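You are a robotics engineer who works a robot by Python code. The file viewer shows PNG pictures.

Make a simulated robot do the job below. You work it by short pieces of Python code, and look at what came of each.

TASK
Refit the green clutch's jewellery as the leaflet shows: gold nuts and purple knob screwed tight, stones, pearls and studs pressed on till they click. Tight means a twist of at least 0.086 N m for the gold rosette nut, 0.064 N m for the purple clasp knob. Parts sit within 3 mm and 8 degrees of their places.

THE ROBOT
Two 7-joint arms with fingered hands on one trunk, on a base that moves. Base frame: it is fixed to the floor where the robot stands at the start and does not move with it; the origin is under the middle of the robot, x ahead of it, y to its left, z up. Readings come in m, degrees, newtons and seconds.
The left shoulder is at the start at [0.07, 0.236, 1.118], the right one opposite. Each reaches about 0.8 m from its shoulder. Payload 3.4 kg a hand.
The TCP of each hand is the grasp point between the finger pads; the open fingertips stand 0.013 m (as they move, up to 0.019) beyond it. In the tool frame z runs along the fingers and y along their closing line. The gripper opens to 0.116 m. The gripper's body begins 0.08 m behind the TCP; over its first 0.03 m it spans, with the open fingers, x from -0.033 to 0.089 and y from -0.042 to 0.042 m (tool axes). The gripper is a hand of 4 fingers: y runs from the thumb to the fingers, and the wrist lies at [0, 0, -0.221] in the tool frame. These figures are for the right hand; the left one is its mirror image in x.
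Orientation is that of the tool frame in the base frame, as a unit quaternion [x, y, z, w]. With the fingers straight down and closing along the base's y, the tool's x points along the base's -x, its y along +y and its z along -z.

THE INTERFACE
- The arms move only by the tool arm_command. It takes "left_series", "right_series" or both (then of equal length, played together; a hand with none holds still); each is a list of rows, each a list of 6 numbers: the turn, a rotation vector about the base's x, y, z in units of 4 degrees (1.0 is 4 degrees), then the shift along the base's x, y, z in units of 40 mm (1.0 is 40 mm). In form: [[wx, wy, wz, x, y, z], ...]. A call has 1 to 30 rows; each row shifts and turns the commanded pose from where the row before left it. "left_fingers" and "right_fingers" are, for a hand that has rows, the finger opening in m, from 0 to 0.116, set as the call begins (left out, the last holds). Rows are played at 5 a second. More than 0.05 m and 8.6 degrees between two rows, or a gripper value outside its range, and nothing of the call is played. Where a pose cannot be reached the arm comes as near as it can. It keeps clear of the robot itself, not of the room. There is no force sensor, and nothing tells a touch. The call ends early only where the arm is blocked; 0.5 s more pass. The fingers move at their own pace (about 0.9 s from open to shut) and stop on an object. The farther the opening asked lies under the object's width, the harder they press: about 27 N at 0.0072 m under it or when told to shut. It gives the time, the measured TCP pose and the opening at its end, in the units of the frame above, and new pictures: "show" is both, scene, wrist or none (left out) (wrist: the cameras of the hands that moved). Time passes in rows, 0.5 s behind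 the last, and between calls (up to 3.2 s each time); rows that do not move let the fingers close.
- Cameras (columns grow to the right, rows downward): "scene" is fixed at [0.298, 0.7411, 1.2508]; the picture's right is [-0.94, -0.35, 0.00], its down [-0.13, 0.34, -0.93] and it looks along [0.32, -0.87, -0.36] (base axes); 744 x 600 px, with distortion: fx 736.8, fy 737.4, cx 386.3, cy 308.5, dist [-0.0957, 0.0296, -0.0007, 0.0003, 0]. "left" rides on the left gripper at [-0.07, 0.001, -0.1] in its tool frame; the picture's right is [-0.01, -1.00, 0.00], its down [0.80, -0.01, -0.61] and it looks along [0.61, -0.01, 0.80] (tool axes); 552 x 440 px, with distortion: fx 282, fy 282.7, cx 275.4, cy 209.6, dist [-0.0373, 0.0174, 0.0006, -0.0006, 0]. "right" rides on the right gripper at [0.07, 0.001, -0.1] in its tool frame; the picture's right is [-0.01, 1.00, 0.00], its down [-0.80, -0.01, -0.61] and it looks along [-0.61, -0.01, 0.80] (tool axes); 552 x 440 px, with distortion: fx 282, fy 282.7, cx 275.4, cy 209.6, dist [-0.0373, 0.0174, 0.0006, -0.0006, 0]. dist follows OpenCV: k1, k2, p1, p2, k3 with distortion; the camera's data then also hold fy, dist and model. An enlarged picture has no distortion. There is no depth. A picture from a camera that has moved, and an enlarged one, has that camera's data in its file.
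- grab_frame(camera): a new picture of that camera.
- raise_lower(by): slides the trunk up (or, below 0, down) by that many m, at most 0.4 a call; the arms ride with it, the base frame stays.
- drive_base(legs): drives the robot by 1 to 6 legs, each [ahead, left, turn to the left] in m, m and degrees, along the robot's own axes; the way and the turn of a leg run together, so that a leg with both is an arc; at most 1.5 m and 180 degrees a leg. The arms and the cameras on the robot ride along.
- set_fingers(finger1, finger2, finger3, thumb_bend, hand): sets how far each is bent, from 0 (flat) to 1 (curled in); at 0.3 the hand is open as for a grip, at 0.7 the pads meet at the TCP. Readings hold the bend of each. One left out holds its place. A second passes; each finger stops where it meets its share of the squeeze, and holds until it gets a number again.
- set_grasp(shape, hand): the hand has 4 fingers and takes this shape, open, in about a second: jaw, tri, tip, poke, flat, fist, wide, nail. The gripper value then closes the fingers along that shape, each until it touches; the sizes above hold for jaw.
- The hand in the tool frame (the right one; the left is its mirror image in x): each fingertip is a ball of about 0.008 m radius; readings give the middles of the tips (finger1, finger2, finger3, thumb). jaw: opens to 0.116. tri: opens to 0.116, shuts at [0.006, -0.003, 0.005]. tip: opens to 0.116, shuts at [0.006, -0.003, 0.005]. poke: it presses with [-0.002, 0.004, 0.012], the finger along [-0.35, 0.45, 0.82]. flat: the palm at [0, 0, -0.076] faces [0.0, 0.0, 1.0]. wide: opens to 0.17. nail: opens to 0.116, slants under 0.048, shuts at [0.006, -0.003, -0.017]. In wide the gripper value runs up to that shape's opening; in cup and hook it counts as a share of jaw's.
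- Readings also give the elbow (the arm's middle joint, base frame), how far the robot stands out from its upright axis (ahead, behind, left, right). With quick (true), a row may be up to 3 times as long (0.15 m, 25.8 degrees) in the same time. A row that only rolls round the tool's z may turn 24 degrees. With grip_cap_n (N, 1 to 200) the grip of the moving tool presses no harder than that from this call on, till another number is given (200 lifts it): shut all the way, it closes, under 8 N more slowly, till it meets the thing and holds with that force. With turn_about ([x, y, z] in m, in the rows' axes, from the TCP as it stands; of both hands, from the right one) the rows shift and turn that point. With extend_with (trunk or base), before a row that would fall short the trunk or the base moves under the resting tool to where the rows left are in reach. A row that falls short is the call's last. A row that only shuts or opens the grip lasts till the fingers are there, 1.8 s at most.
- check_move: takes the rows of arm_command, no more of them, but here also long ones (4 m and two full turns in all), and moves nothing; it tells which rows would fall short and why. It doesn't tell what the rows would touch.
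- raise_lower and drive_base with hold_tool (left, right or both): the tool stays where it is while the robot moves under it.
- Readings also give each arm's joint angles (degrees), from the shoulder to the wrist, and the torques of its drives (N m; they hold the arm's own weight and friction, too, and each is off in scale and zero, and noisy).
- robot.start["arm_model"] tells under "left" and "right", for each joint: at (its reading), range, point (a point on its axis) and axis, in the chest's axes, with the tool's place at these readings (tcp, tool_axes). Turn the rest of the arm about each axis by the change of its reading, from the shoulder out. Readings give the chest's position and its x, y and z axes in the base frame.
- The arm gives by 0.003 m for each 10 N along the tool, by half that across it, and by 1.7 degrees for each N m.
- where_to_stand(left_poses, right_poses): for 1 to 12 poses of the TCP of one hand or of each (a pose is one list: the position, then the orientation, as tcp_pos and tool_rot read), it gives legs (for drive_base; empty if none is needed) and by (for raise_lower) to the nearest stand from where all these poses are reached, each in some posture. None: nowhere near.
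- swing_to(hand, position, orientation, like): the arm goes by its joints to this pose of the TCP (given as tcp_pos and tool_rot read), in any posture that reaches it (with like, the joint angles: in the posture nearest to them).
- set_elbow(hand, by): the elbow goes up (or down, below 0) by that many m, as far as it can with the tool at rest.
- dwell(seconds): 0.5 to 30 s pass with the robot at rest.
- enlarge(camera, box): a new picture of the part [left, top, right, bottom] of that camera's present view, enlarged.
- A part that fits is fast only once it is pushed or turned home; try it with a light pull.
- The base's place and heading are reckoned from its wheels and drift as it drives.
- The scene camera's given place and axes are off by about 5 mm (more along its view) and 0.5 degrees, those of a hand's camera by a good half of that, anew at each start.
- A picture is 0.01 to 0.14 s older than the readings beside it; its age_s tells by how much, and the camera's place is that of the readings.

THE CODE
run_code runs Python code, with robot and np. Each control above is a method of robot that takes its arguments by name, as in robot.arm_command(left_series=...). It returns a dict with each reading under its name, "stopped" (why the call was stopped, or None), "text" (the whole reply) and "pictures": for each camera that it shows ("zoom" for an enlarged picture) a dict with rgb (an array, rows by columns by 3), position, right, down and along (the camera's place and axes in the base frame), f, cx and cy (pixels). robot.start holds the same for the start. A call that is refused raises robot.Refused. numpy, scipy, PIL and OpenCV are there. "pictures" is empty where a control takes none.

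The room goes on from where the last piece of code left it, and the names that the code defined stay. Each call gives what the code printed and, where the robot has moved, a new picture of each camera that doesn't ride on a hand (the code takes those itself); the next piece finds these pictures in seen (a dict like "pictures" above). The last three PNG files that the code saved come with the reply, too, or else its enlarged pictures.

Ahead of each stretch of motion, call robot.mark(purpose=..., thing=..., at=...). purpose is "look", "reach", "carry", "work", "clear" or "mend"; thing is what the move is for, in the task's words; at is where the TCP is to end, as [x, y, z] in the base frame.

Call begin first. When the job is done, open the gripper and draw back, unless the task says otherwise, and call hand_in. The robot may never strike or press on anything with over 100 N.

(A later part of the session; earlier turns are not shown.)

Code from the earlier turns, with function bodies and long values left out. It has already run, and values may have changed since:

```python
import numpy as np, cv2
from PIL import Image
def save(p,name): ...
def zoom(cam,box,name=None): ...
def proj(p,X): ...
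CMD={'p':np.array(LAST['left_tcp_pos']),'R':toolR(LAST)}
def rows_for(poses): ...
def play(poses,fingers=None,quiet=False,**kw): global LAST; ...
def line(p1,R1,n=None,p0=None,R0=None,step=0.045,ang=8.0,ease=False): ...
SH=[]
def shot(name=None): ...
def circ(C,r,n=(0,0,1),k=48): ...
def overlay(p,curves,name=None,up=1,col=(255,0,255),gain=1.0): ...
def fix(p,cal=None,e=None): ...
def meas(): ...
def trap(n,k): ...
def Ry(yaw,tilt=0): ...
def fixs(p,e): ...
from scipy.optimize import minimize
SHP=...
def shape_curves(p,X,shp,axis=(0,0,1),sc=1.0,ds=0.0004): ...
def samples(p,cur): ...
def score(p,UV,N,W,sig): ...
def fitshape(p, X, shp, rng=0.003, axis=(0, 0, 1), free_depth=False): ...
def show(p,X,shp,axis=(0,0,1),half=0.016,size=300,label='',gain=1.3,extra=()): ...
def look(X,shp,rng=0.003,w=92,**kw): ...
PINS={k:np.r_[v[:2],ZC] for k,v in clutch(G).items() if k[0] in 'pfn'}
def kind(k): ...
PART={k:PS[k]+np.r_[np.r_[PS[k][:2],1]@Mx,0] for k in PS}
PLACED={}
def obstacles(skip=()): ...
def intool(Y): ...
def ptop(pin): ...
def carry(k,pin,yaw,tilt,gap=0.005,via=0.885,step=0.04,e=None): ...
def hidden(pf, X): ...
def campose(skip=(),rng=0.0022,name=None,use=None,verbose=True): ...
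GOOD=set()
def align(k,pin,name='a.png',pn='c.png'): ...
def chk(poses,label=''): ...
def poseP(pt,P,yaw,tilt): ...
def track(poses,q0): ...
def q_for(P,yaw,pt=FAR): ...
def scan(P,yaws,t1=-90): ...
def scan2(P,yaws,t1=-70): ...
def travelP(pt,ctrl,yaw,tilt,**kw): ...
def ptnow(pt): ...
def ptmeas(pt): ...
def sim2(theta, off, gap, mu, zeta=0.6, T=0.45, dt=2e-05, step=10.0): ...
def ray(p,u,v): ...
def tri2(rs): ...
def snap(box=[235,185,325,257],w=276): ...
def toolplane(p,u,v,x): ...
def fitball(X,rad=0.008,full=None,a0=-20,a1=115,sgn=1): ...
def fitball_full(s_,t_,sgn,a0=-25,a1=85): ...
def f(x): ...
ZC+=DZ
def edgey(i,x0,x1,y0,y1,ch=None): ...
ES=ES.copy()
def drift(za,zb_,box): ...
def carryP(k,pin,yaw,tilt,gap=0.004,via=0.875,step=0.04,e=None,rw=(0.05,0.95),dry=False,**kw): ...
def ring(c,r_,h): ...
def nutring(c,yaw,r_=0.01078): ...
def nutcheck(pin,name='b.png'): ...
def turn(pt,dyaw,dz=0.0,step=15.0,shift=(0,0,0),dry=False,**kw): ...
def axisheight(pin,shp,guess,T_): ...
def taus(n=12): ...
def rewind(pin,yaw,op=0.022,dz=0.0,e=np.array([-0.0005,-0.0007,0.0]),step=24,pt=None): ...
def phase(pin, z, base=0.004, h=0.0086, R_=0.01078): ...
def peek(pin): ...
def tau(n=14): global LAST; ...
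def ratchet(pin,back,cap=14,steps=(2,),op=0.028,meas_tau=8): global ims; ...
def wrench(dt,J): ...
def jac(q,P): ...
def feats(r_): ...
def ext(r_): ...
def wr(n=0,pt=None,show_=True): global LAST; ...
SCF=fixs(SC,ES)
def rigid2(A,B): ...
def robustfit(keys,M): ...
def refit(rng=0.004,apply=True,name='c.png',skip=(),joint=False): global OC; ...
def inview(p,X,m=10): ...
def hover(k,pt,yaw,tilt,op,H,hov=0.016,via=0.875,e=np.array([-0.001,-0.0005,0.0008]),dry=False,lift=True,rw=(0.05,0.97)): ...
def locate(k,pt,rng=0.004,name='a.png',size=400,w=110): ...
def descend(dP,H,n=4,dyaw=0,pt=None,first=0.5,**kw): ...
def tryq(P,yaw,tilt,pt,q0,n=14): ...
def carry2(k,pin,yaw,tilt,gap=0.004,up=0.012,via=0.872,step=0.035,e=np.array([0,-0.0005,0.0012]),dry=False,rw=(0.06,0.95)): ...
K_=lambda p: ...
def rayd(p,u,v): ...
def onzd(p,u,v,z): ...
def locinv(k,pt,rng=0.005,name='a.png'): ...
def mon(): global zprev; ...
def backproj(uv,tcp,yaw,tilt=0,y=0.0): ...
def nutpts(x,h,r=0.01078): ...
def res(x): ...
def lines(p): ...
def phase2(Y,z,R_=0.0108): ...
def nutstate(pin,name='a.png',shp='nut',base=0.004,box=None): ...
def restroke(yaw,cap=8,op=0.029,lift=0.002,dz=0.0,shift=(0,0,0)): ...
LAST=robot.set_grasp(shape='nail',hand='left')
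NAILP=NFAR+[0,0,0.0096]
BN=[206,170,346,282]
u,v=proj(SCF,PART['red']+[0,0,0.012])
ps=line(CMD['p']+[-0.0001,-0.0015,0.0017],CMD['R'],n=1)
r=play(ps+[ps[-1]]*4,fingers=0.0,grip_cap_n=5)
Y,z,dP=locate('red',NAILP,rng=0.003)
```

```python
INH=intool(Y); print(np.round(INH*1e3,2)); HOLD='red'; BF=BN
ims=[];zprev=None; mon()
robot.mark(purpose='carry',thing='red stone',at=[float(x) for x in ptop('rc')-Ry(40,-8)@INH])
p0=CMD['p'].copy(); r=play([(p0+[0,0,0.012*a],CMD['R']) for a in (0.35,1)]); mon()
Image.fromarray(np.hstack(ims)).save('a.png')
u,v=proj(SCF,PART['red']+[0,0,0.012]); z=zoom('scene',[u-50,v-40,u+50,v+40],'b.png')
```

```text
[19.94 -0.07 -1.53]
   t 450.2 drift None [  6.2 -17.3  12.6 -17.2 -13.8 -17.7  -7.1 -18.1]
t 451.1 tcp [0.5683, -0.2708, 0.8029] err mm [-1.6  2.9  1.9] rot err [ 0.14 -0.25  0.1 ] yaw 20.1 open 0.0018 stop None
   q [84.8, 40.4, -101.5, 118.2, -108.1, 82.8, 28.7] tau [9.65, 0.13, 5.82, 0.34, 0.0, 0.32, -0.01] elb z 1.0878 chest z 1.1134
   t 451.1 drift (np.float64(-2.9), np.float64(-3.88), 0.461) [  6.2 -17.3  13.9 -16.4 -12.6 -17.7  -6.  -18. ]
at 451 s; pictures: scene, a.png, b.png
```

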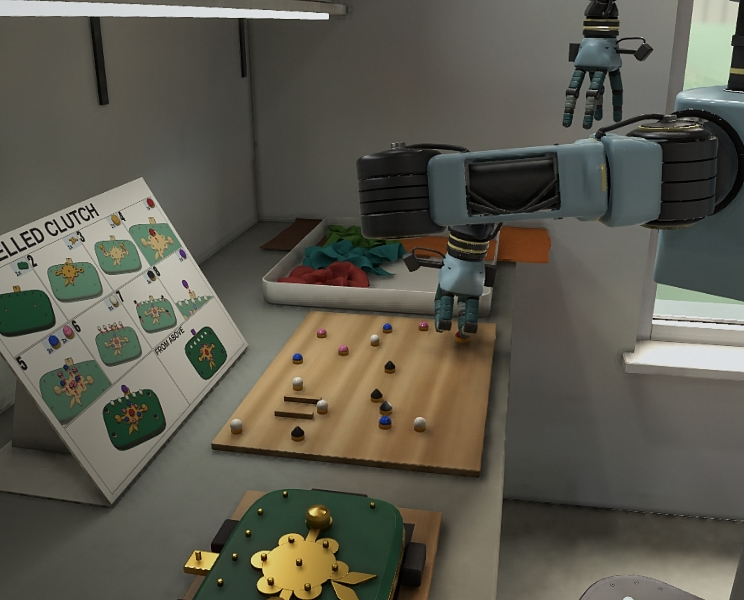

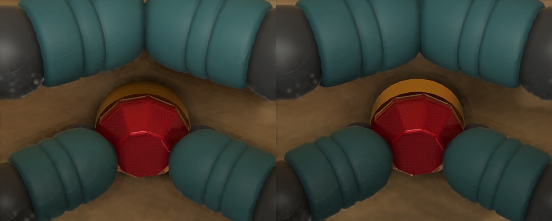

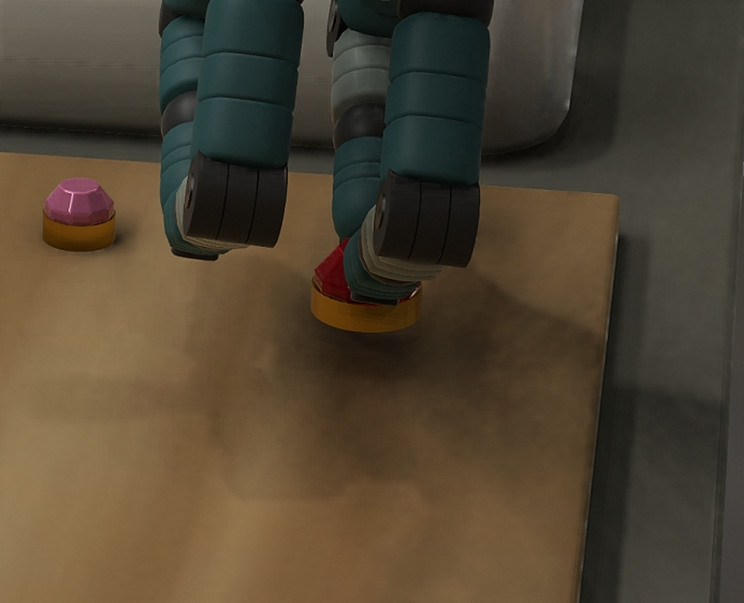

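```python
def fitpose(p,X,shp,axis=(0,0,1),rng=0.0015):
    best=None; axis=np.array(axis,float); tp,Rt=meas(); ex=np.cross(Rt[:,1],axis); ex/=np.linalg.norm(ex); ey=np.cross(axis,ex); zc=0.007
    for a0 in (-10,0,10):
        ax0=axis+ex*np.tan(np.radians(a0)); ax0/=np.linalg.norm(ax0); X0,sc=fitshape(p,X+(axis-ax0)*zc,shp,rng,axis=ax0); d=(X0-p['position'])/np.linalg.norm(X0-p['position'])
        def mk(x):
            ax=ax0+ex*x[3]*0.3+ey*x[4]*0.3; ax/=np.linalg.norm(ax); return X0+np.array([x[0],x[1],0])*1e-3+d*x[2]*5e-3+(ax0-ax)*zc,ax
        def f(x):
            Y,ax=mk(x); return -score(p,*samples(p,shape_curves(p,Y,shp,ax)),1.3)
        o=minimize(f,np.zeros(5),method='Nelder-Mead',options=dict(initial_simplex=np.vstack([np.zeros(5),0.15*np.eye(5)]),xatol=0.01,fatol=1e-4,maxfev=500))
        if best is None or -o.fun>best[2]: best=mk(o.x)+(-o.fun,)
    return best
def pose_in_hand(k,name='a.png',size=400):
    shot(); tp,Rt=meas(); Y,sc,z=look(tp+Rt@INH,SHP[kind(k)],rng=0.002,w=110); Yf,ax,scf=fitpose(z,Y,SHP[kind(k)]); a=Rt.T@ax
    print(k,'in tool',np.round(intool(Yf)*1e3,2),'axis in tool (deg x,y)',np.round(np.degrees(np.arcsin(a[:2])),1),'world lean',np.round(np.degrees(np.arcsin(ax[:2])),1),'score',round(scf,2),'upright score',round(sc,2))
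    if name: Image.fromarray(show(z,Yf,SHP[kind(k)],axis=ax,size=size,label=k)).save(name)
    return intool(Yf),a,z
I,a,z=pose_in_hand('red'); print(np.degrees(np.arcsin((meas()[1].T@[0,0,1])[:2])))
```

```text
red in tool [19.93  0.31 -0.81] axis in tool (deg x,y) [-8.2 -0.5] world lean [ 0.2 -0.6] score 0.62 upright score 0.6
[-8.2334  0.1597]
at 451 s; pictures: a.png
```

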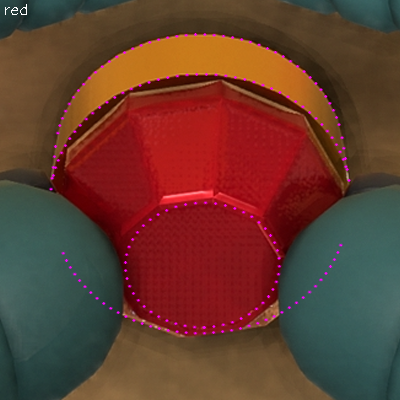

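```python
INH=I
ps=carry2('red','rc',40,-8,gap=0.004,up=0,via=0.872,step=0.034,dry=True); print(len(ps),[np.round(p+R@INH,3).tolist() for p,R in ps])
r=carry2('red','rc',40,-8,gap=0.004,up=0,via=0.872,step=0.034); print(r['left_fingertips'])
d,df=align('red','rc'); save(SH[-1]['full'],'b.png')
```

```text
22 [[0.552, -0.277, 0.806], [0.553, -0.263, 0.815], [0.554, -0.24, 0.823], [0.556, -0.209, 0.831], [0.557, -0.177, 0.838], [0.558, -0.145, 0.843], [0.559, -0.113, 0.848], [0.559, -0.081, 0.853], [0.559, -0.048, 0.857], [0.558, -0.016, 0.861], [0.557, 0.016, 0.865], [0.556, 0.048, 0.868], [0.554, 0.081, 0.871], [0.552, 0.113, 0.874], [0.55, 0.145, 0.876], [0.548, 0.178, 0.877], [0.545, 0.21, 0.878], [0.541, 0.242, 0.878], [0.537, 0.274, 0.874], [0.534, 0.297, 0.866], [0.533, 0.304, 0.852], [0.533, 0.304, 0.844]]
t 456.4 tcp [0.5476, 0.3183, 0.8471] err mm [-1.   1.8  1.5] rot err [0.08 0.09 0.37] yaw 40.4 open 0.0017 stop None
   q [97.5, 125.1, -101.3, 94.3, -98.6, 78.1, -61.2] tau [-0.94, -1.36, 5.69, 0.27, -0.05, -0.06, 0.07] elb z 1.0944 chest z 1.1182
[[-0.0193, 0.0062, -0.0173], [0.0194, 0.0128, -0.0171], [0.0193, -0.0126, -0.0177], [-0.0185, -0.006, -0.018]]
cam corr mm [ 0.53 -0.86 -0.67] mrad [-0.3 -0.2  0.1] pins {'p1': 0.04, 'p2': 0.04, 'p3': 0.05, 'p4': 0.03, 'fL': 0.06, 'clasp': 0.1}
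in hand change (same height) [-0.42 -0.19  0.06] 0.52 free [-0.13 -0.23  0.42] 0.52
part bottom - pin top mm [-2.45  1.45  3.95] free [-2.6   1.26  3.55]
at 456 s; pictures: scene, c.png, a.png, b.png
```

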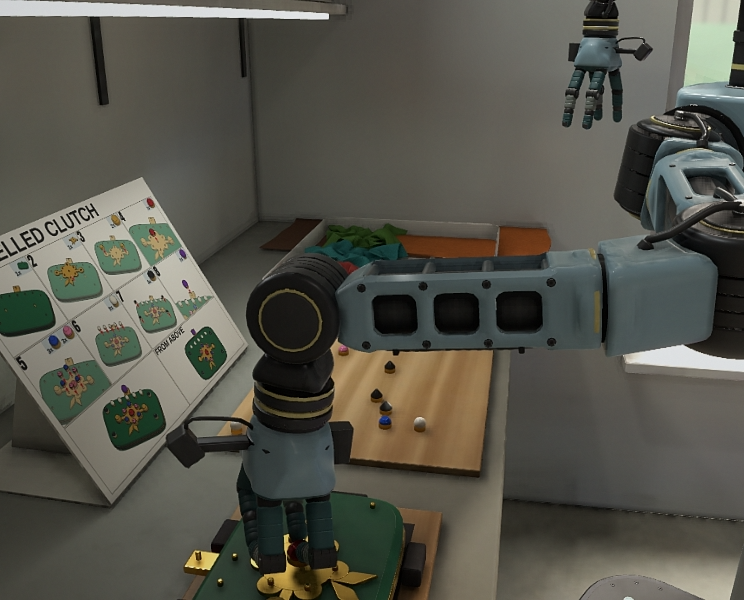

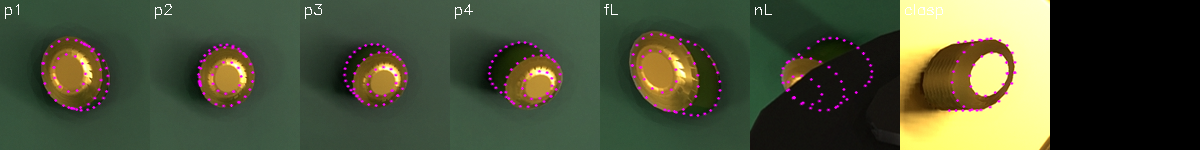

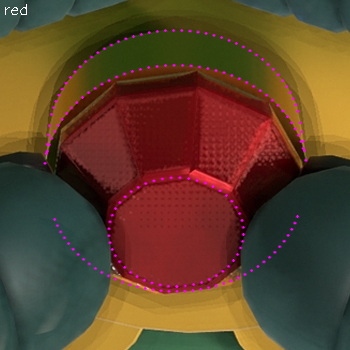

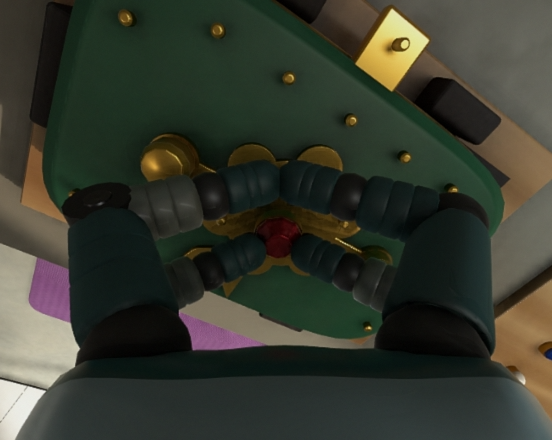

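```python
def mv(d,n=2,lat_first=0.6,**kw):
    d=np.asarray(d,float); p0=CMD['p'].copy()
    return play([(p0+np.r_[d[:2]*min(1,a/lat_first),d[2]*a],CMD['R']) for a in trap(n,1)],**kw)
dm=(d+df)/2
r=mv(-dm+[0,0,0.0012],n=2,lat_first=0.5)
d,df=align('red','rc')
zs=fixs(zoom('scene',[235,500,359,600]),ES); overlay(zs,[ptop('rc')],'b.png',gain=1.5);
```

```text
t 457.4 tcp [0.5505, 0.3164, 0.8455] err mm [-0.6  1.3  2.5] rot err [0.08 0.09 0.37] yaw 40.4 open 0.0017 stop None
   q [97.4, 124.5, -101.7, 94.2, -98.6, 77.7, -60.6] tau [-0.69, -2.32, 5.87, -0.76, -0.02, -0.22, 0.0] elb z 1.0968 chest z 1.1182
cam corr mm [ 0.47 -0.85 -0.72] mrad [-0.3 -0.6 -0.7] pins {'p1': 0.07, 'p2': 0.1, 'p3': 0.08, 'p4': 0.07, 'fL': 0.02, 'nL': 0.09, 'clasp': 0.09}
in hand change (same height) [-0.44 -0.2   0.06] 0.53 free [-0.15 -0.22  0.42] 0.54
part bottom - pin top mm [ 0.76 -0.67  2.03] free [ 0.59 -0.84  1.63]
at 457 s; pictures: scene, c.png, a.png, b.png
```

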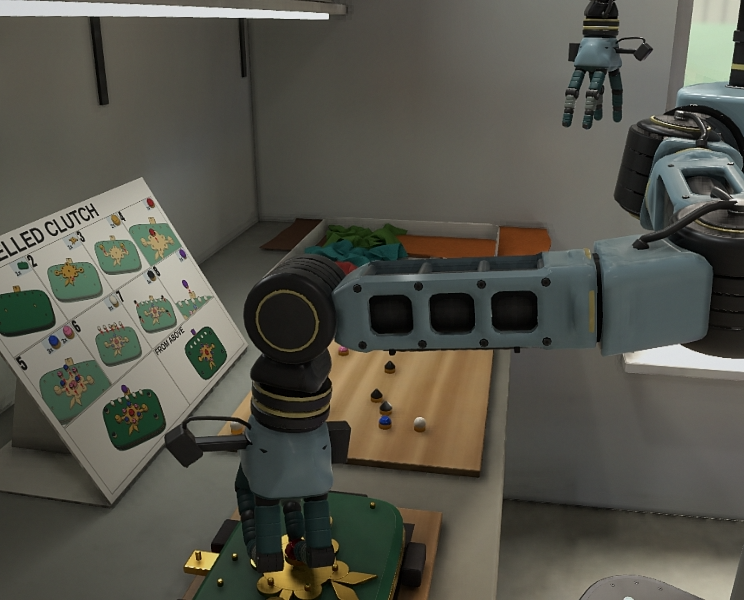

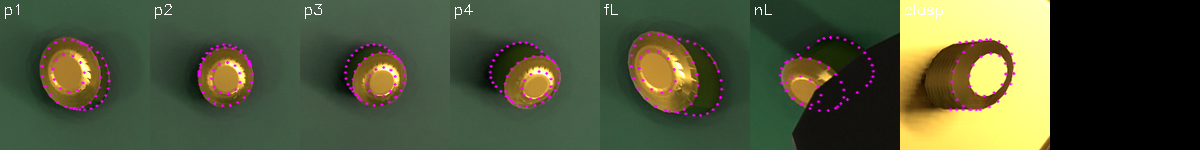

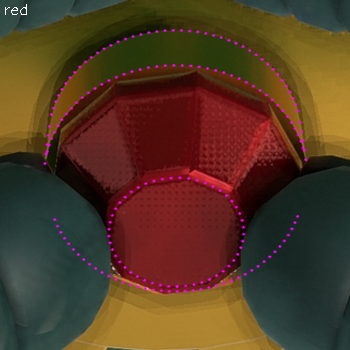

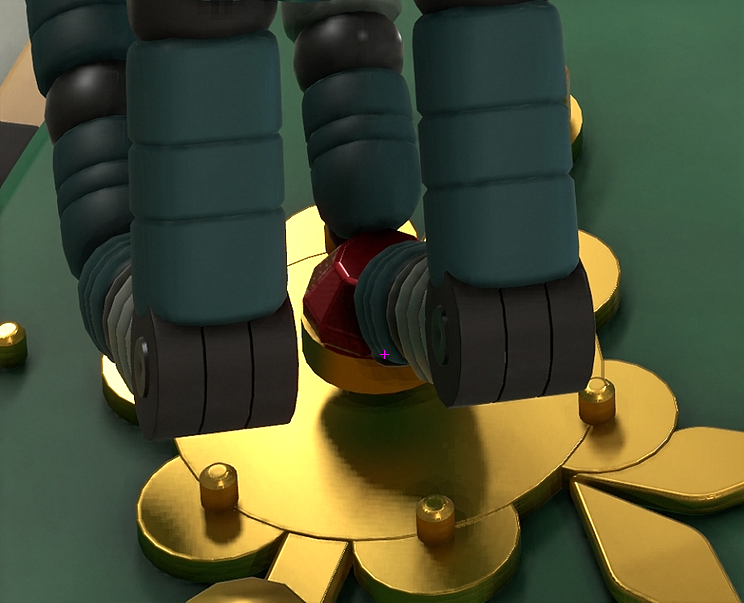

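```python
dm=(d+df)/2
def state(k,pin,name='a.png',nw=1):
    shot(); T_,n=campose(skip=[pin,'clasp'],verbose=False); tp,Rt=meas(); Y,sc,z=look(tp+Rt@INH,SHP[kind(k)],rng=0.003,w=110); Yf,ax,scf=fitpose(z,Y,SHP[kind(k)])
    h,lat,I,sc2=axisheight(pin,SHP[kind(k)],tp+Rt@INH,T_)
    print('n',n,'part-seat mm',np.round((T_(Yf)-PINS[pin])*1e3,2),'lean',np.round(np.degrees(np.arcsin(ax[:2])),1),'sc',round(scf,2),'| on axis gap',round(h*1e3,2),'lat',round(lat*1e3,2),'| in hand change',np.round((intool(Yf)-INH)*1e3,2),'| hand says',np.round((T_(tp+Rt@INH)-PINS[pin])*1e3,2))
    print('   tips',np.round(np.array(LAST['left_fingertips'])[1:3]*1e3,1).tolist()); 
    if nw is not None: wr(nw,INH)
    if name: Image.fromarray(show(z,Yf,SHP[kind(k)],axis=ax,size=350,label=k)).save(name)
    return T_(Yf)-PINS[pin],h
r=mv([-0.0005,0.0006,-0.0055],n=3,lat_first=0.25)
state('red','rc'); zs=fixs(zoom('scene',[235,500,359,600]),ES); overlay(zs,[circ(PINS['rc'],0.0115)],'b.png',gain=1.5);
```

```text
t 458.3 tcp [0.5501, 0.3171, 0.8408] err mm [-0.5  1.4  3.3] rot err [0.08 0.09 0.37] yaw 40.4 open 0.0017 stop None
   q [97.3, 124.4, -102.5, 93.8, -98.6, 76.8, -60.7] tau [-1.3, -2.26, 5.82, -0.07, 0.0, -0.3, 0.04] elb z 1.0968 chest z 1.1182
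n 6 part-seat mm [ 0.31 -0.05  1.6 ] lean [ 0.  -0.7] sc 0.6 | on axis gap 1.44 lat 0.27 | in hand change [-0.09 -0.16  0.54] | hand says [ 0.09 -0.04  2.11]
   tips [[19.4, 12.8, -17.1], [19.3, -12.6, -17.7]]
   force on world N [ 0.4 -0.   0.2] twist -0.014 +- 0.028
at 459 s; pictures: scene, a.png, b.png
```

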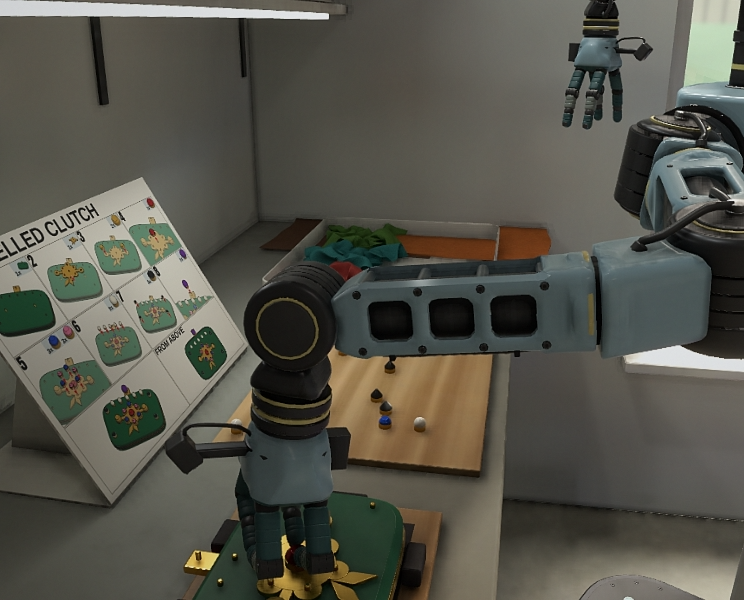

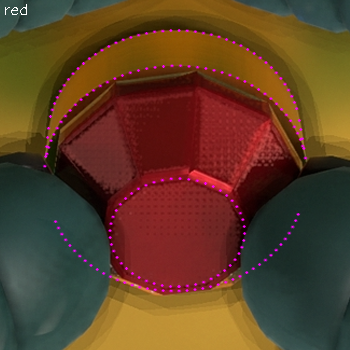

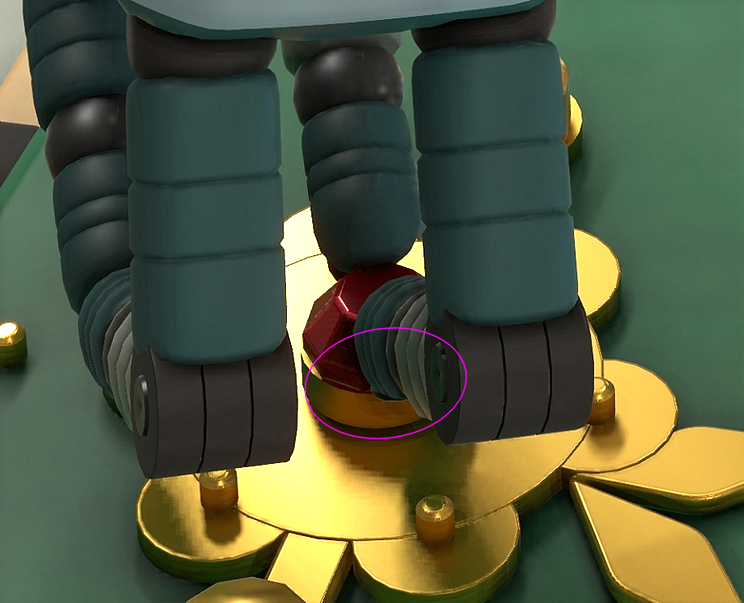

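```python
robot.mark(purpose='work',thing='red stone',at=[float(x) for x in CMD['p']+[0,0,-0.0035]])
r=mv([0,0,-0.0035],n=2)
state('red','rc'); zs=fixs(zoom('scene',[235,500,359,600]),ES); overlay(zs,[circ(PINS['rc'],0.0115)],'b.png',gain=1.5);
```

```text
t 459.5 tcp [0.5502, 0.3162, 0.8388] err mm [-0.4  0.5  4.8] rot err [0.08 0.09 0.37] yaw 40.4 open 0.0018 stop None
   q [97.2, 124.4, -102.9, 93.9, -98.6, 76.4, -60.7] tau [-1.67, -2.2, 4.78, 0.24, 0.31, 0.33, 0.17] elb z 1.0968 chest z 1.1183
n 8 part-seat mm [-0.52 -0.16 -0.33] lean [ 1.2 -0.5] sc 0.55 | on axis gap 0.25 lat -0.08 | in hand change [-0.05  0.13  0.32] | hand says [-0.5  -0.32 -0.02]
   tips [[19.4, 12.8, -17.1], [19.3, -12.6, -17.7]]
   force on world N [-1.9 -2.1 -1. ] twist 0.064 +- 0.028
at 460 s; pictures: scene, a.png, b.png
```

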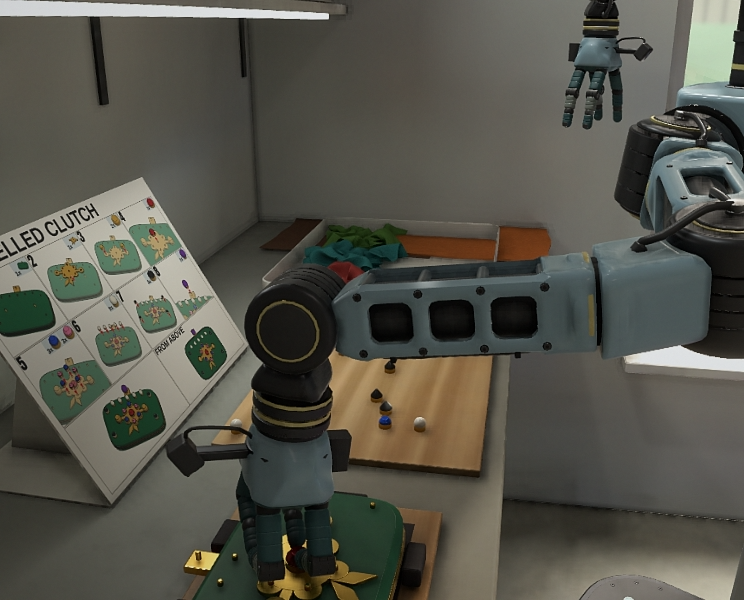

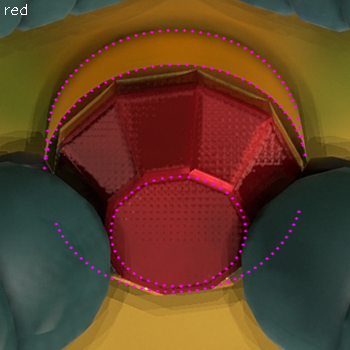

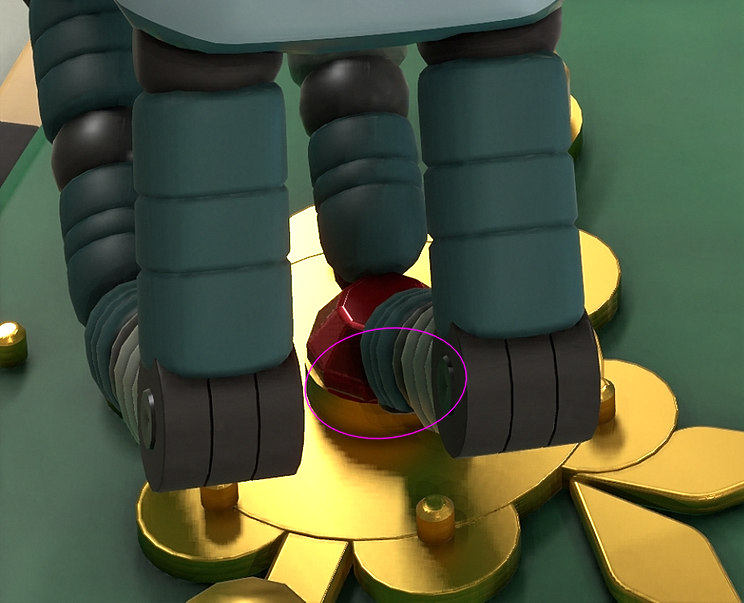

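```python
zk=fix(zoom('left',[40,130,290,330])); save(zk,'a.png'); save(SH[-1]['full'],'c.png')
```

```text
at 460 s; pictures: a.png, c.png
```

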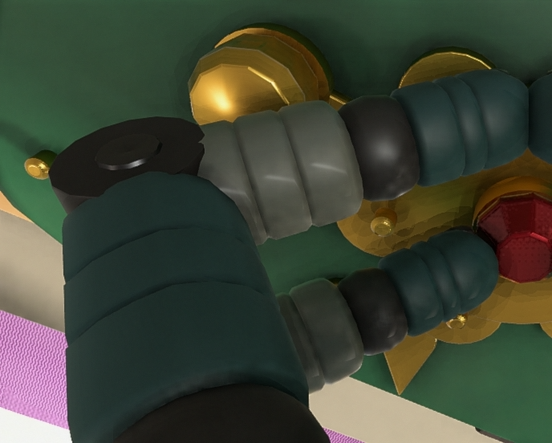

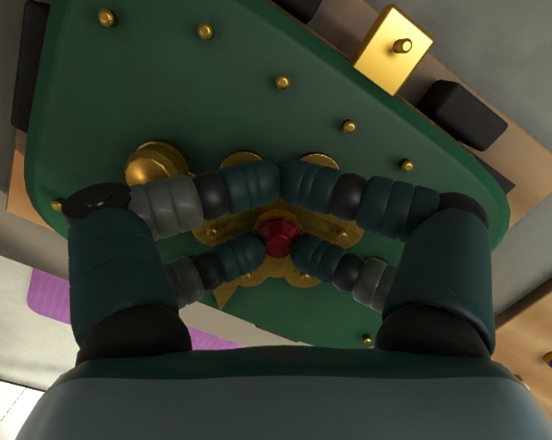

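```python
X,e=tri2([ray(zk,128,150),ray(zs,148,420)]); print('knuckle cap in tool',np.round(intool(X)*1e3,1),e,'height over ZC',round((X[2]-ZC)*1e3,1))
tp,Rt=meas()
def onplane(p,u,v,x):
    o,d=ray(p,u,v); o=Rt.T@(o-tp); d=Rt.T@d; return o+d*(x-o[0])/d[0]
for nm,(u,v) in dict(dip=(378,148),tip=(490,122),fardip=(372,310),fartip=(458,275)).items(): print(nm,np.round(onplane(zk,u,v,-0.019 if 'far' not in nm else 0.019)*1e3,1))
```

```text
knuckle cap in tool [-27.   51.  -41.7] [np.float64(0.559394357450187), np.float64(0.5593943574500059)] height over ZC 50.9
dip [-19.   23.3 -28.3]
tip [-19.    6.7 -20.6]
fardip [ 19.   29.5 -27.4]
fartip [ 19.   13.9 -18.2]
at 460 s; pictures: none, as the robot has not moved
```

```python
r=mv([0.0006,0.0006,-0.004],n=3,fingers=0.0,grip_cap_n=12)
state('red','rc',nw=2); zs=fixs(zoom('scene',[235,500,359,600]),ES); overlay(zs,[circ(PINS['rc'],0.0115)],'b.png',gain=1.5);
```

```text
t 460.7 tcp [0.5501, 0.3174, 0.8371] err mm [-1.1  1.1  7.1] rot err [-0.13  0.01  0.31] yaw 40.3 open 0.0021 stop None
   q [97.2, 124.0, -103.2, 93.3, -98.3, 76.1, -60.9] tau [-2.04, -1.99, 3.2, 0.35, 0.46, -0.01, -0.03] elb z 1.095 chest z 1.1176
n 6 part-seat mm [-0.54 -0.17 -0.24] lean [0.8 0.4] sc 0.55 | on axis gap 0.25 lat -0.2 | in hand change [-0.15  0.3  -0.43] | hand says [-0.42 -0.46 -0.68]
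   tips [[18.4, 13.2, -17.1], [18.9, -12.0, -17.6]]
   force on world N [ 0.2 -1.8 -6.8] twist 0.002 +- 0.023
at 462 s; pictures: scene, a.png, b.png
```

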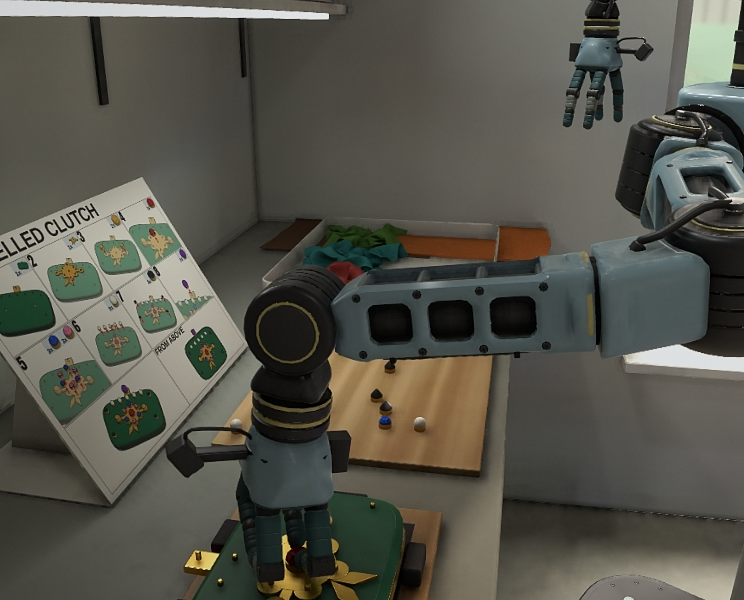

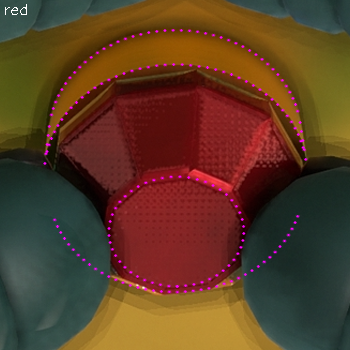

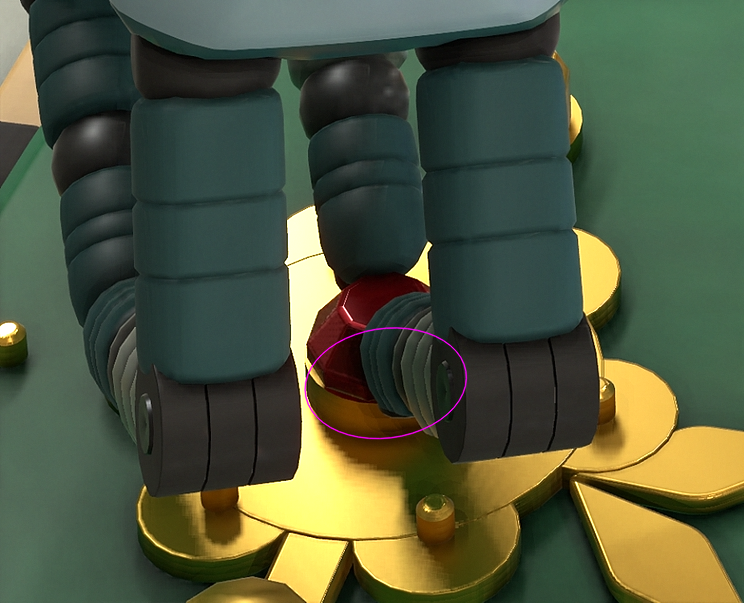

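```python
z0=zs
r=mv([0,0.0004,-0.0035],n=2)
state('red','rc',nw=2); zs=fixs(zoom('scene',[235,500,359,600]),ES); overlay(zs,[circ(PINS['rc'],0.0115)],'b.png',gain=1.5);
print(drift(z0,zs,(305,340,350,425)),drift(z0,zs,(400,480,470,560)))
```

```text
t 462.4 tcp [0.5496, 0.3178, 0.8362] err mm [-1.6  1.1  9.7] rot err [0.01 0.3  0.37] yaw 40.3 open 0.0025 stop None
   q [97.1, 123.8, -103.5, 93.0, -98.2, 75.9, -61.0] tau [-2.14, -2.09, 1.58, 0.46, 0.66, 0.16, 0.06] elb z 1.1 chest z 1.1176
n 7 part-seat mm [-0.47 -0.22 -0.25] lean [0.5 0.6] sc 0.55 | on axis gap 0.02 lat -0.16 | in hand change [-0.26  0.54 -1.58] | hand says [-0.15 -0.67 -1.84]
   tips [[19.0, 13.3, -18.7], [18.9, -12.0, -17.6]]
   force on world N [-0.4 -2.9 -9.5] twist 0.023 +- 0.023
(np.float64(0.05), np.float64(-0.83), 0.988) (np.float64(0.12), np.float64(-0.31), 0.975)
at 463 s; pictures: scene, a.png, b.png
```

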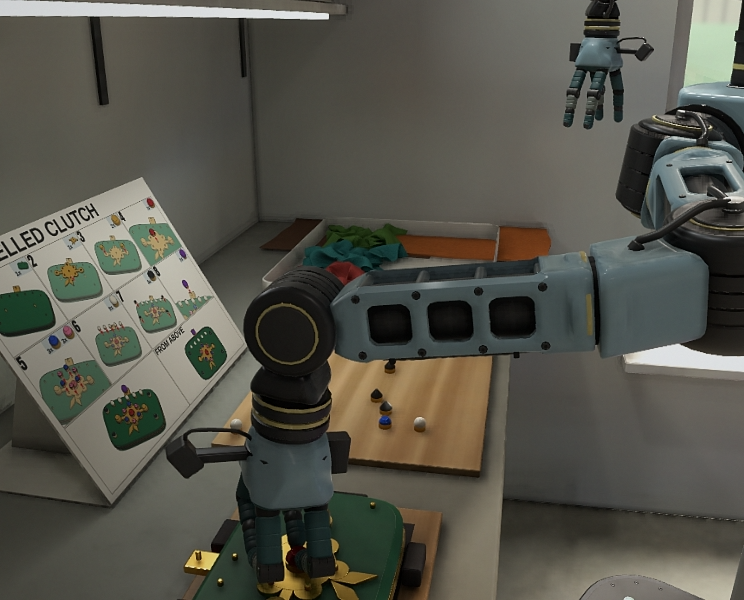

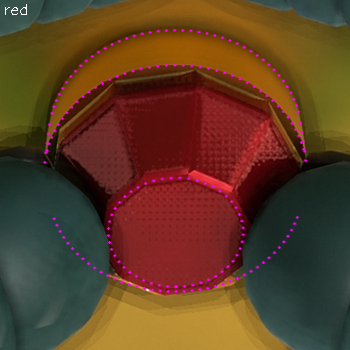

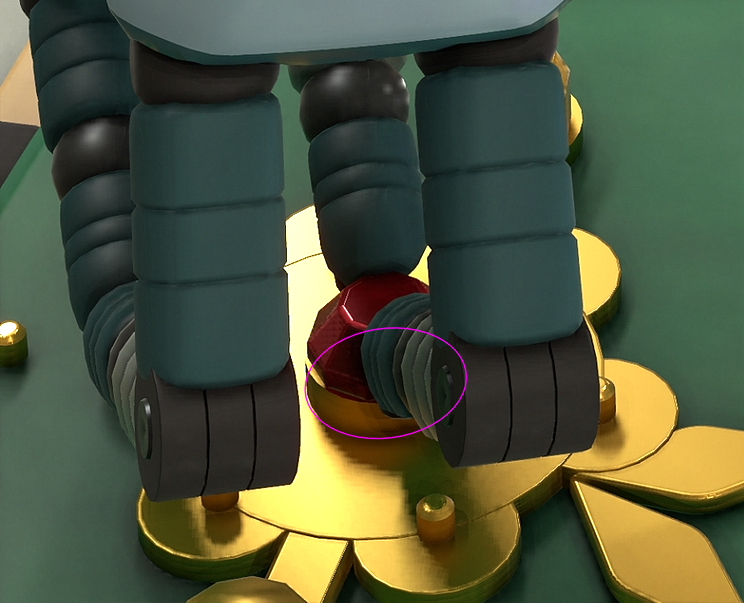

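```python
z0=zs
r=mv([0,-0.0008,0.0125],n=4,fingers=0.0,grip_cap_n=5)
state('red','rc',nw=1); zs=fixs(zoom('scene',[235,500,359,600]),ES); overlay(zs,[circ(PINS['rc'],0.0115)],'b.png',gain=1.5);
print(drift(z0,zs,(305,340,350,425)),drift(z0,zs,(400,480,470,560)))
```

```text
t 464.8 tcp [0.5495, 0.318, 0.8418] err mm [-1.7  2.1  2.8] rot err [-0.02  0.05  0.36] yaw 40.4 open 0.0005 stop None
   q [96.5, 124.3, -101.9, 93.8, -98.1, 76.7, -60.8] tau [-0.92, -1.4, 5.51, 0.31, 0.17, -0.12, 0.15] elb z 1.0967 chest z 1.1182
n 5 part-seat mm [-0.11  0.12  2.13] lean [3.7 3.7] sc 0.43 | on axis gap 0.62 lat 0.13 | in hand change [ 0.57 -0.61  1.96] | hand says [-0.27  0.78  4.15]
   tips [[18.8, 9.0, -19.3], [18.9, -7.5, -19.4]]
   force on world N [-0.  -0.4 -0.1] twist 0.053 +- 0.028
(np.float64(0.01), np.float64(-0.26), 0.993) (np.float64(0.2), np.float64(-0.48), 0.846)
at 465 s; pictures: scene, a.png, b.png
```

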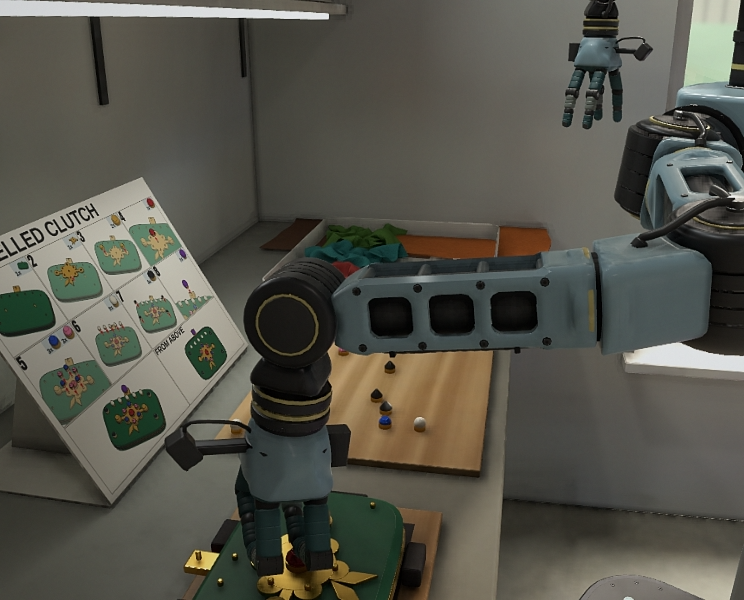

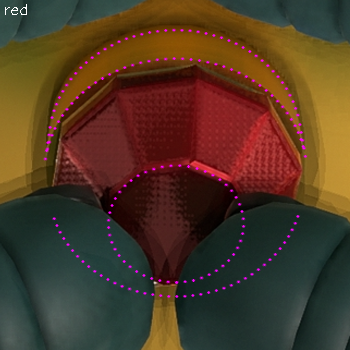

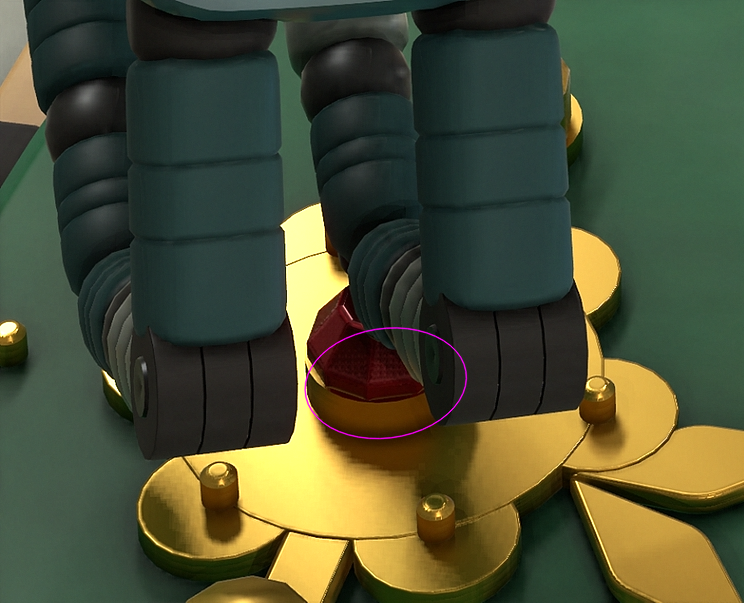

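```python
z0=zs
r=mv([0.0006,-0.0004,-0.018],n=5,fingers=0.0,grip_cap_n=22); print(r['left_fingertips']); wr(3,INH)
zs=fixs(zoom('scene',[235,500,359,600]),ES); overlay(zs,[circ(PINS['rc'],0.0115)],'b.png',gain=1.5); z=zoom('left',BN,'a.png')
print(drift(z0,zs,(305,340,350,425)),drift(z0,zs,(400,480,470,560)))
```

```text
t 466.9 tcp [0.5498, 0.3147, 0.8358] err mm [-2.  -0.8 14.8] rot err [-0.5   0.37  0.2 ] yaw 40.2 open 0.0 stop None
   q [96.8, 123.3, -103.3, 92.5, -97.5, 76.1, -61.1] tau [-3.98, -0.38, -0.54, -0.14, 0.32, 0.64, 0.07] elb z 1.0936 chest z 1.1156
[[-0.0189, 0.0049, -0.018], [0.0188, 0.0051, -0.0258], [0.0192, -0.0048, -0.0262], [-0.0191, -0.0046, -0.0189]]
   force on world N [ -2.   -1.5 -16.3] twist 0.022 +- 0.02
(np.float64(0.9), np.float64(0.07), 0.991) (np.float64(1.05), np.float64(-0.11), 0.934)
at 468 s; pictures: scene, b.png, a.png
```

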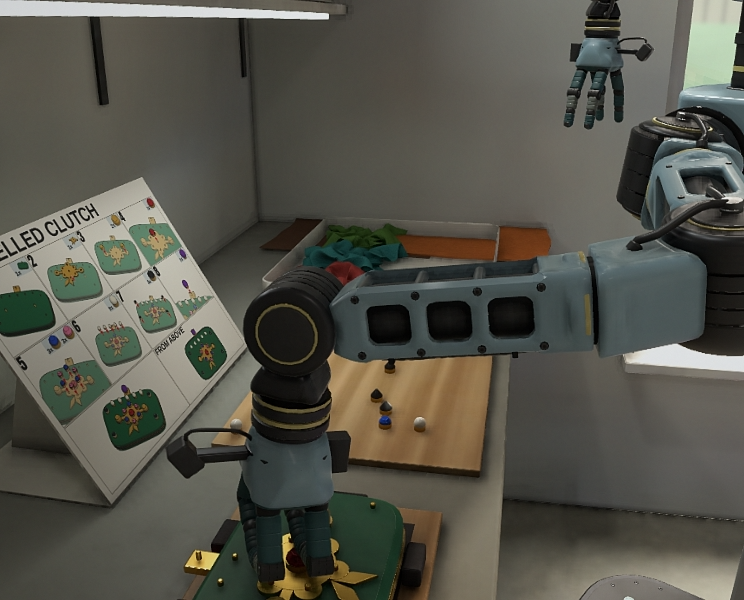

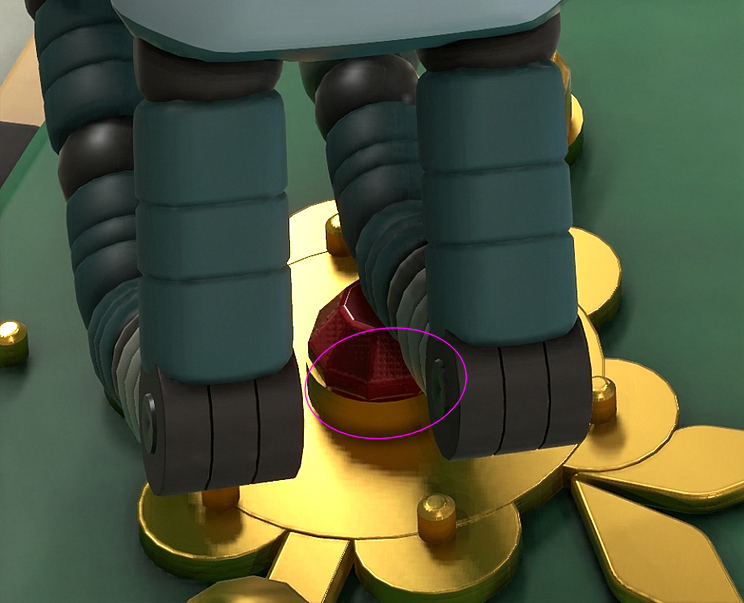

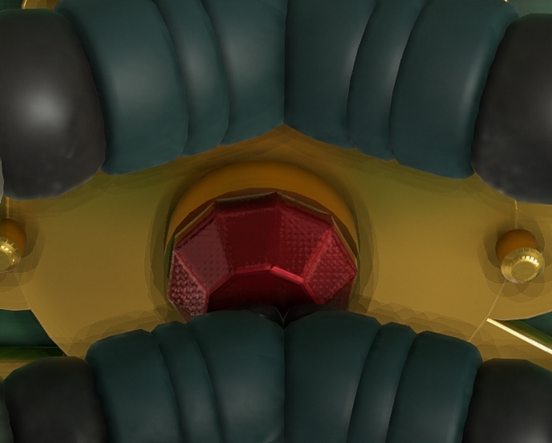

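```python
PLACED['red']=(PINS['rc'].copy(),'rc'); GOOD.add('red') if isinstance(GOOD,set) else GOOD.append('red'); HOLD=None
PROF={'stone':[(0,0),(.008,0),(.008,.008),(.004,.0122),(0,.0122)],'red':[(0,0),(.0115,0),(.0115,.008),(.0058,.014),(0,.014)],'nut':[(0,-.004),(.0125,-.004),(.0125,0),(.0108,.0086),(.009,.0127),(0,.014)],
 'pearl':[(0,0),(.0074,0),(.0074,.011),(.0052,.0145),(0,.0166)],'spike':[(0,0),(.008,0),(.008,.0075),(.001,.016),(0,.016)],'knob':[(0,0),(.008,0),(.0114,.009),(.0114,.016),(.007,.022),(0,.024)]}
def prof_dist(S,X,pr):
    rz=np.stack([np.linalg.norm(S[:,:2]-X[:2],axis=1),S[:,2]-X[2]],1); pr=np.array(pr); D=[]
    for a,b in zip(pr[1:-1],pr[2:]):
        t=np.clip((rz-a)@(b-a)/((b-a)@(b-a)),0,1); D.append(np.linalg.norm(rz-a-t[:,None]*(b-a),axis=1))
    D=np.min(D,0); ins=(rz[:,1]<pr[:,1].max())&(rz[:,0]<np.interp(rz[:,1],pr[1:-1,1],pr[1:-1,0])); return np.where(ins,-D,D)
def handS(shape,yo,yg):
    S=[]
    for x,ys in ((0.019,np.linspace(yo,yg,3)),(-0.019,np.linspace(yo,0.005,4))):
        for y in ys:
            for sg in(-1,1):
                if shape=='nail': L=[(0,0,-0.0172,.008),(0,.008,-.022,.008),(0,.0165,-.0272,.0085),(0,.029,-.034,.009),(0,.042,-.0415,.0115)]+[(dx,dy,-0.0086,.001) for dx in(-.0045,0,.0045) for dy in(-.002,.002)]
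                else: L=[(0,0,.005,.008),(0,.004,-.004,.008),(0,.009,-.012,.0085),(0,.017,-.025,.009),(0,.026,-.038,.0115)]+[(dx,.001,.0135,.001) for dx in(-.0045,0,.0045)]
                S+=[(x+dx,sg*(y+dy),z,r_) for dx,dy,z,r_ in L]
    return np.array(S)
def clear2(P,pt,yaw,tilt,shape,yo,yg,skip=(),extra=()):
    p,R=poseP(pt,P,yaw,tilt); H=handS(shape,yo,yg); S=p+H[:,:3]@R.T; best=(1,None)
    for k,X,r_,h in obstacles(skip)+list(extra):
        if np.linalg.norm((X-P)[:2])>0.1: continue
        pr=PROF[kind(k)] if (k in PART) else [(0,0),(r_,0),(r_,h),(0,h)]
        d=np.min(prof_dist(S,X,pr)-H[:,3])
        if d<best[0]: best=(d,k)
    return best
for k in ['blue1','blue2','blue3','pink1','pink2','pink3']:
    print(k,[(y,round(clear2(PART[k]+[0,0,0.006],NAILP,y,-8,'nail',0.019,0.011,skip=[k])[0]*1e3)) for y in range(-100,220,20)])
ring=['r0','r60','r120','r180','r240','r300']
for i,pn in enumerate(ring):
    ex=[('blue1',PINS[q],.008,.012) for q in ring if q!=pn]; y0=10+60*i
    print(pn,[(y,round(clear2(PINS[pn]+[0,0,0.004],NAILP,y,-8,'nail',0.017,0.011,skip=ring,extra=ex)[0]*1e3,1)) for y in range(y0-20,y0+21,10)])
```

```text
blue1 [(-100, 11), (-80, 19), (-60, 13), (-40, 16), (-20, 11), (0, 9), (20, 15), (40, 7), (60, 2), (80, 5), (100, 5), (120, 1), (140, 7), (160, 12), (180, 7), (200, 10)]
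blue2 [(-100, 18), (-80, 18), (-60, 23), (-40, 17), (-20, 23), (0, 28), (20, 19), (40, 25), (60, 21), (80, 26), (100, 30), (120, 19), (140, 18), (160, 20), (180, 18), (200, 17)]
blue3 [(-100, -2), (-80, -3), (-60, -3), (-40, -3), (-20, 4), (0, 5), (20, 0), (40, 2), (60, 8), (80, 5), (100, 3), (120, 8), (140, 5), (160, -4), (180, -4), (200, -4)]
pink1 [(-100, 27), (-80, 24), (-60, 36), (-40, 54), (-20, 56), (0, 44), (20, 29), (40, 19), (60, 23), (80, 21), (100, 23), (120, 23), (140, 28), (160, 24), (180, 22), (200, 21)]
pink2 [(-100, 4), (-80, 6), (-60, 12), (-40, 11), (-20, 10), (0, 18), (20, 17), (40, 22), (60, 19), (80, 18), (100, 18), (120, 16), (140, 9), (160, 14), (180, 10), (200, 6)]
pink3 [(-100, 9), (-80, 12), (-60, 7), (-40, 13), (-20, 12), (0, 7), (20, 10), (40, 10), (60, 6), (80, 11), (100, 10), (120, 8), (140, 11), (160, 10), (180, 14), (200, 18)]
r0 [(-10, np.float64(-1.6)), (0, np.float64(0.0)), (10, np.float64(2.5)), (20, np.float64(0.0)), (30, np.float64(-1.4))]
r60 [(50, np.float64(-1.6)), (60, np.float64(0.0)), (70, np.float64(2.5)), (80, np.float64(-1.7)), (90, np.float64(-4.9))]
r120 [(110, np.float64(-5.0)), (120, np.float64(-2.2)), (130, np.float64(2.5)), (140, np.float64(0.1)), (150, np.float64(-1.4))]
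r180 [(170, np.float64(-1.6)), (180, np.float64(0.0)), (190, np.float64(2.5)), (200, np.float64(0.0)), (210, np.float64(-1.4))]
r240 [(230, np.float64(-1.6)), (240, np.float64(0.0)), (250, np.float64(2.5)), (260, np.float64(-1.1)), (270, np.float64(-4.8))]
r300 [(290, np.float64(-4.8)), (300, np.float64(-1.3)), (310, np.float64(2.5)), (320, np.float64(0.0)), (330, np.float64(-1.4))]
at 468 s; pictures: none, as the robot has not moved
```

```python
robot.mark(purpose='clear',thing='red stone',at=[float(x) for x in CMD['p']+[0,0,0.028]])
r=mv([0,0,0.028],n=2,grip_cap_n=5)
EB=np.array([-0.0018,0.0005,0.003])
ps=hover('blue2',NAILP,10,-8,0.022,0.006,hov=0.016,via=0.885,e=EB,dry=True,lift=True); print(len(ps),[np.round(p+R@NAILP,3).tolist() for p,R in ps]); print(robot.check_move(left_series=rows_for(ps))['text'])
r=hover('blue2',NAILP,10,-8,0.022,0.006,hov=0.016,via=0.885,e=EB,lift=True)
if r is not None:
    Y,z,dP=locate('blue2',NAILP,rng=0.005); M=refit()
```

```text
t 469.6 tcp [0.5498, 0.3195, 0.8507] err mm [-2.   4.   1.7] rot err [ 0.01 -0.06  0.46] yaw 40.5 open 0.0 stop None
   q [95.5, 124.4, -99.4, 94.0, -97.4, 78.3, -61.0] tau [-1.02, -1.26, 5.93, -0.24, -0.06, -0.21, 0.07] elb z 1.0966 chest z 1.1152
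14 [[0.539, 0.298, 0.867], [0.551, 0.274, 0.877], [0.571, 0.236, 0.882], [0.591, 0.197, 0.883], [0.611, 0.159, 0.882], [0.63, 0.12, 0.88], [0.65, 0.082, 0.877], [0.67, 0.043, 0.873], [0.689, 0.005, 0.868], [0.709, -0.033, 0.862], [0.728, -0.071, 0.853], [0.747, -0.108, 0.84], [0.757, -0.128, 0.822], [0.759, -0.132, 0.809]]
every row is in reach
left fingertips at the last pose, as now bent (base frame): [[0.792, -0.119, 0.826], [0.755, -0.125, 0.824], [0.757, -0.139, 0.823], [0.794, -0.13, 0.826]]
t 473.4 tcp [0.7789, -0.1284, 0.8067] err mm [0.3 0.7 2.8] rot err [ 0.2  -0.05  0.37] yaw 10.3 open 0.0217 stop None
   q [87.6, 51.7, -102.5, 81.7, -96.9, 71.5, -29.4] tau [9.92, 0.27, 5.83, -0.7, -0.08, -0.1, 0.02] elb z 1.1028 chest z 1.1179
blue2 moved mm [-0.3 -1.6  0. ] score 0.5 pinch-part [-0.9  1.6 21.9] reading dz -0.1 size dz 0.2
clutch shift mm [-0.18 -0.3 ] turn 0.09 {'p1': 0.21, 'p2': 0.13, 'p3': 0.06, 'p4': 0.0, 'p5': 0.12, 'fR': 0.13, 'nR': 0.16}
rosette shift mm [-0.33 -0.01] turn 0.06 {'r0': 0.08, 'r60': 0.13, 'r120': 0.08, 'r180': 0.04, 'r240': 0.1, 'r300': 0.08}
at 473 s; pictures: scene, a.png, c.png
```

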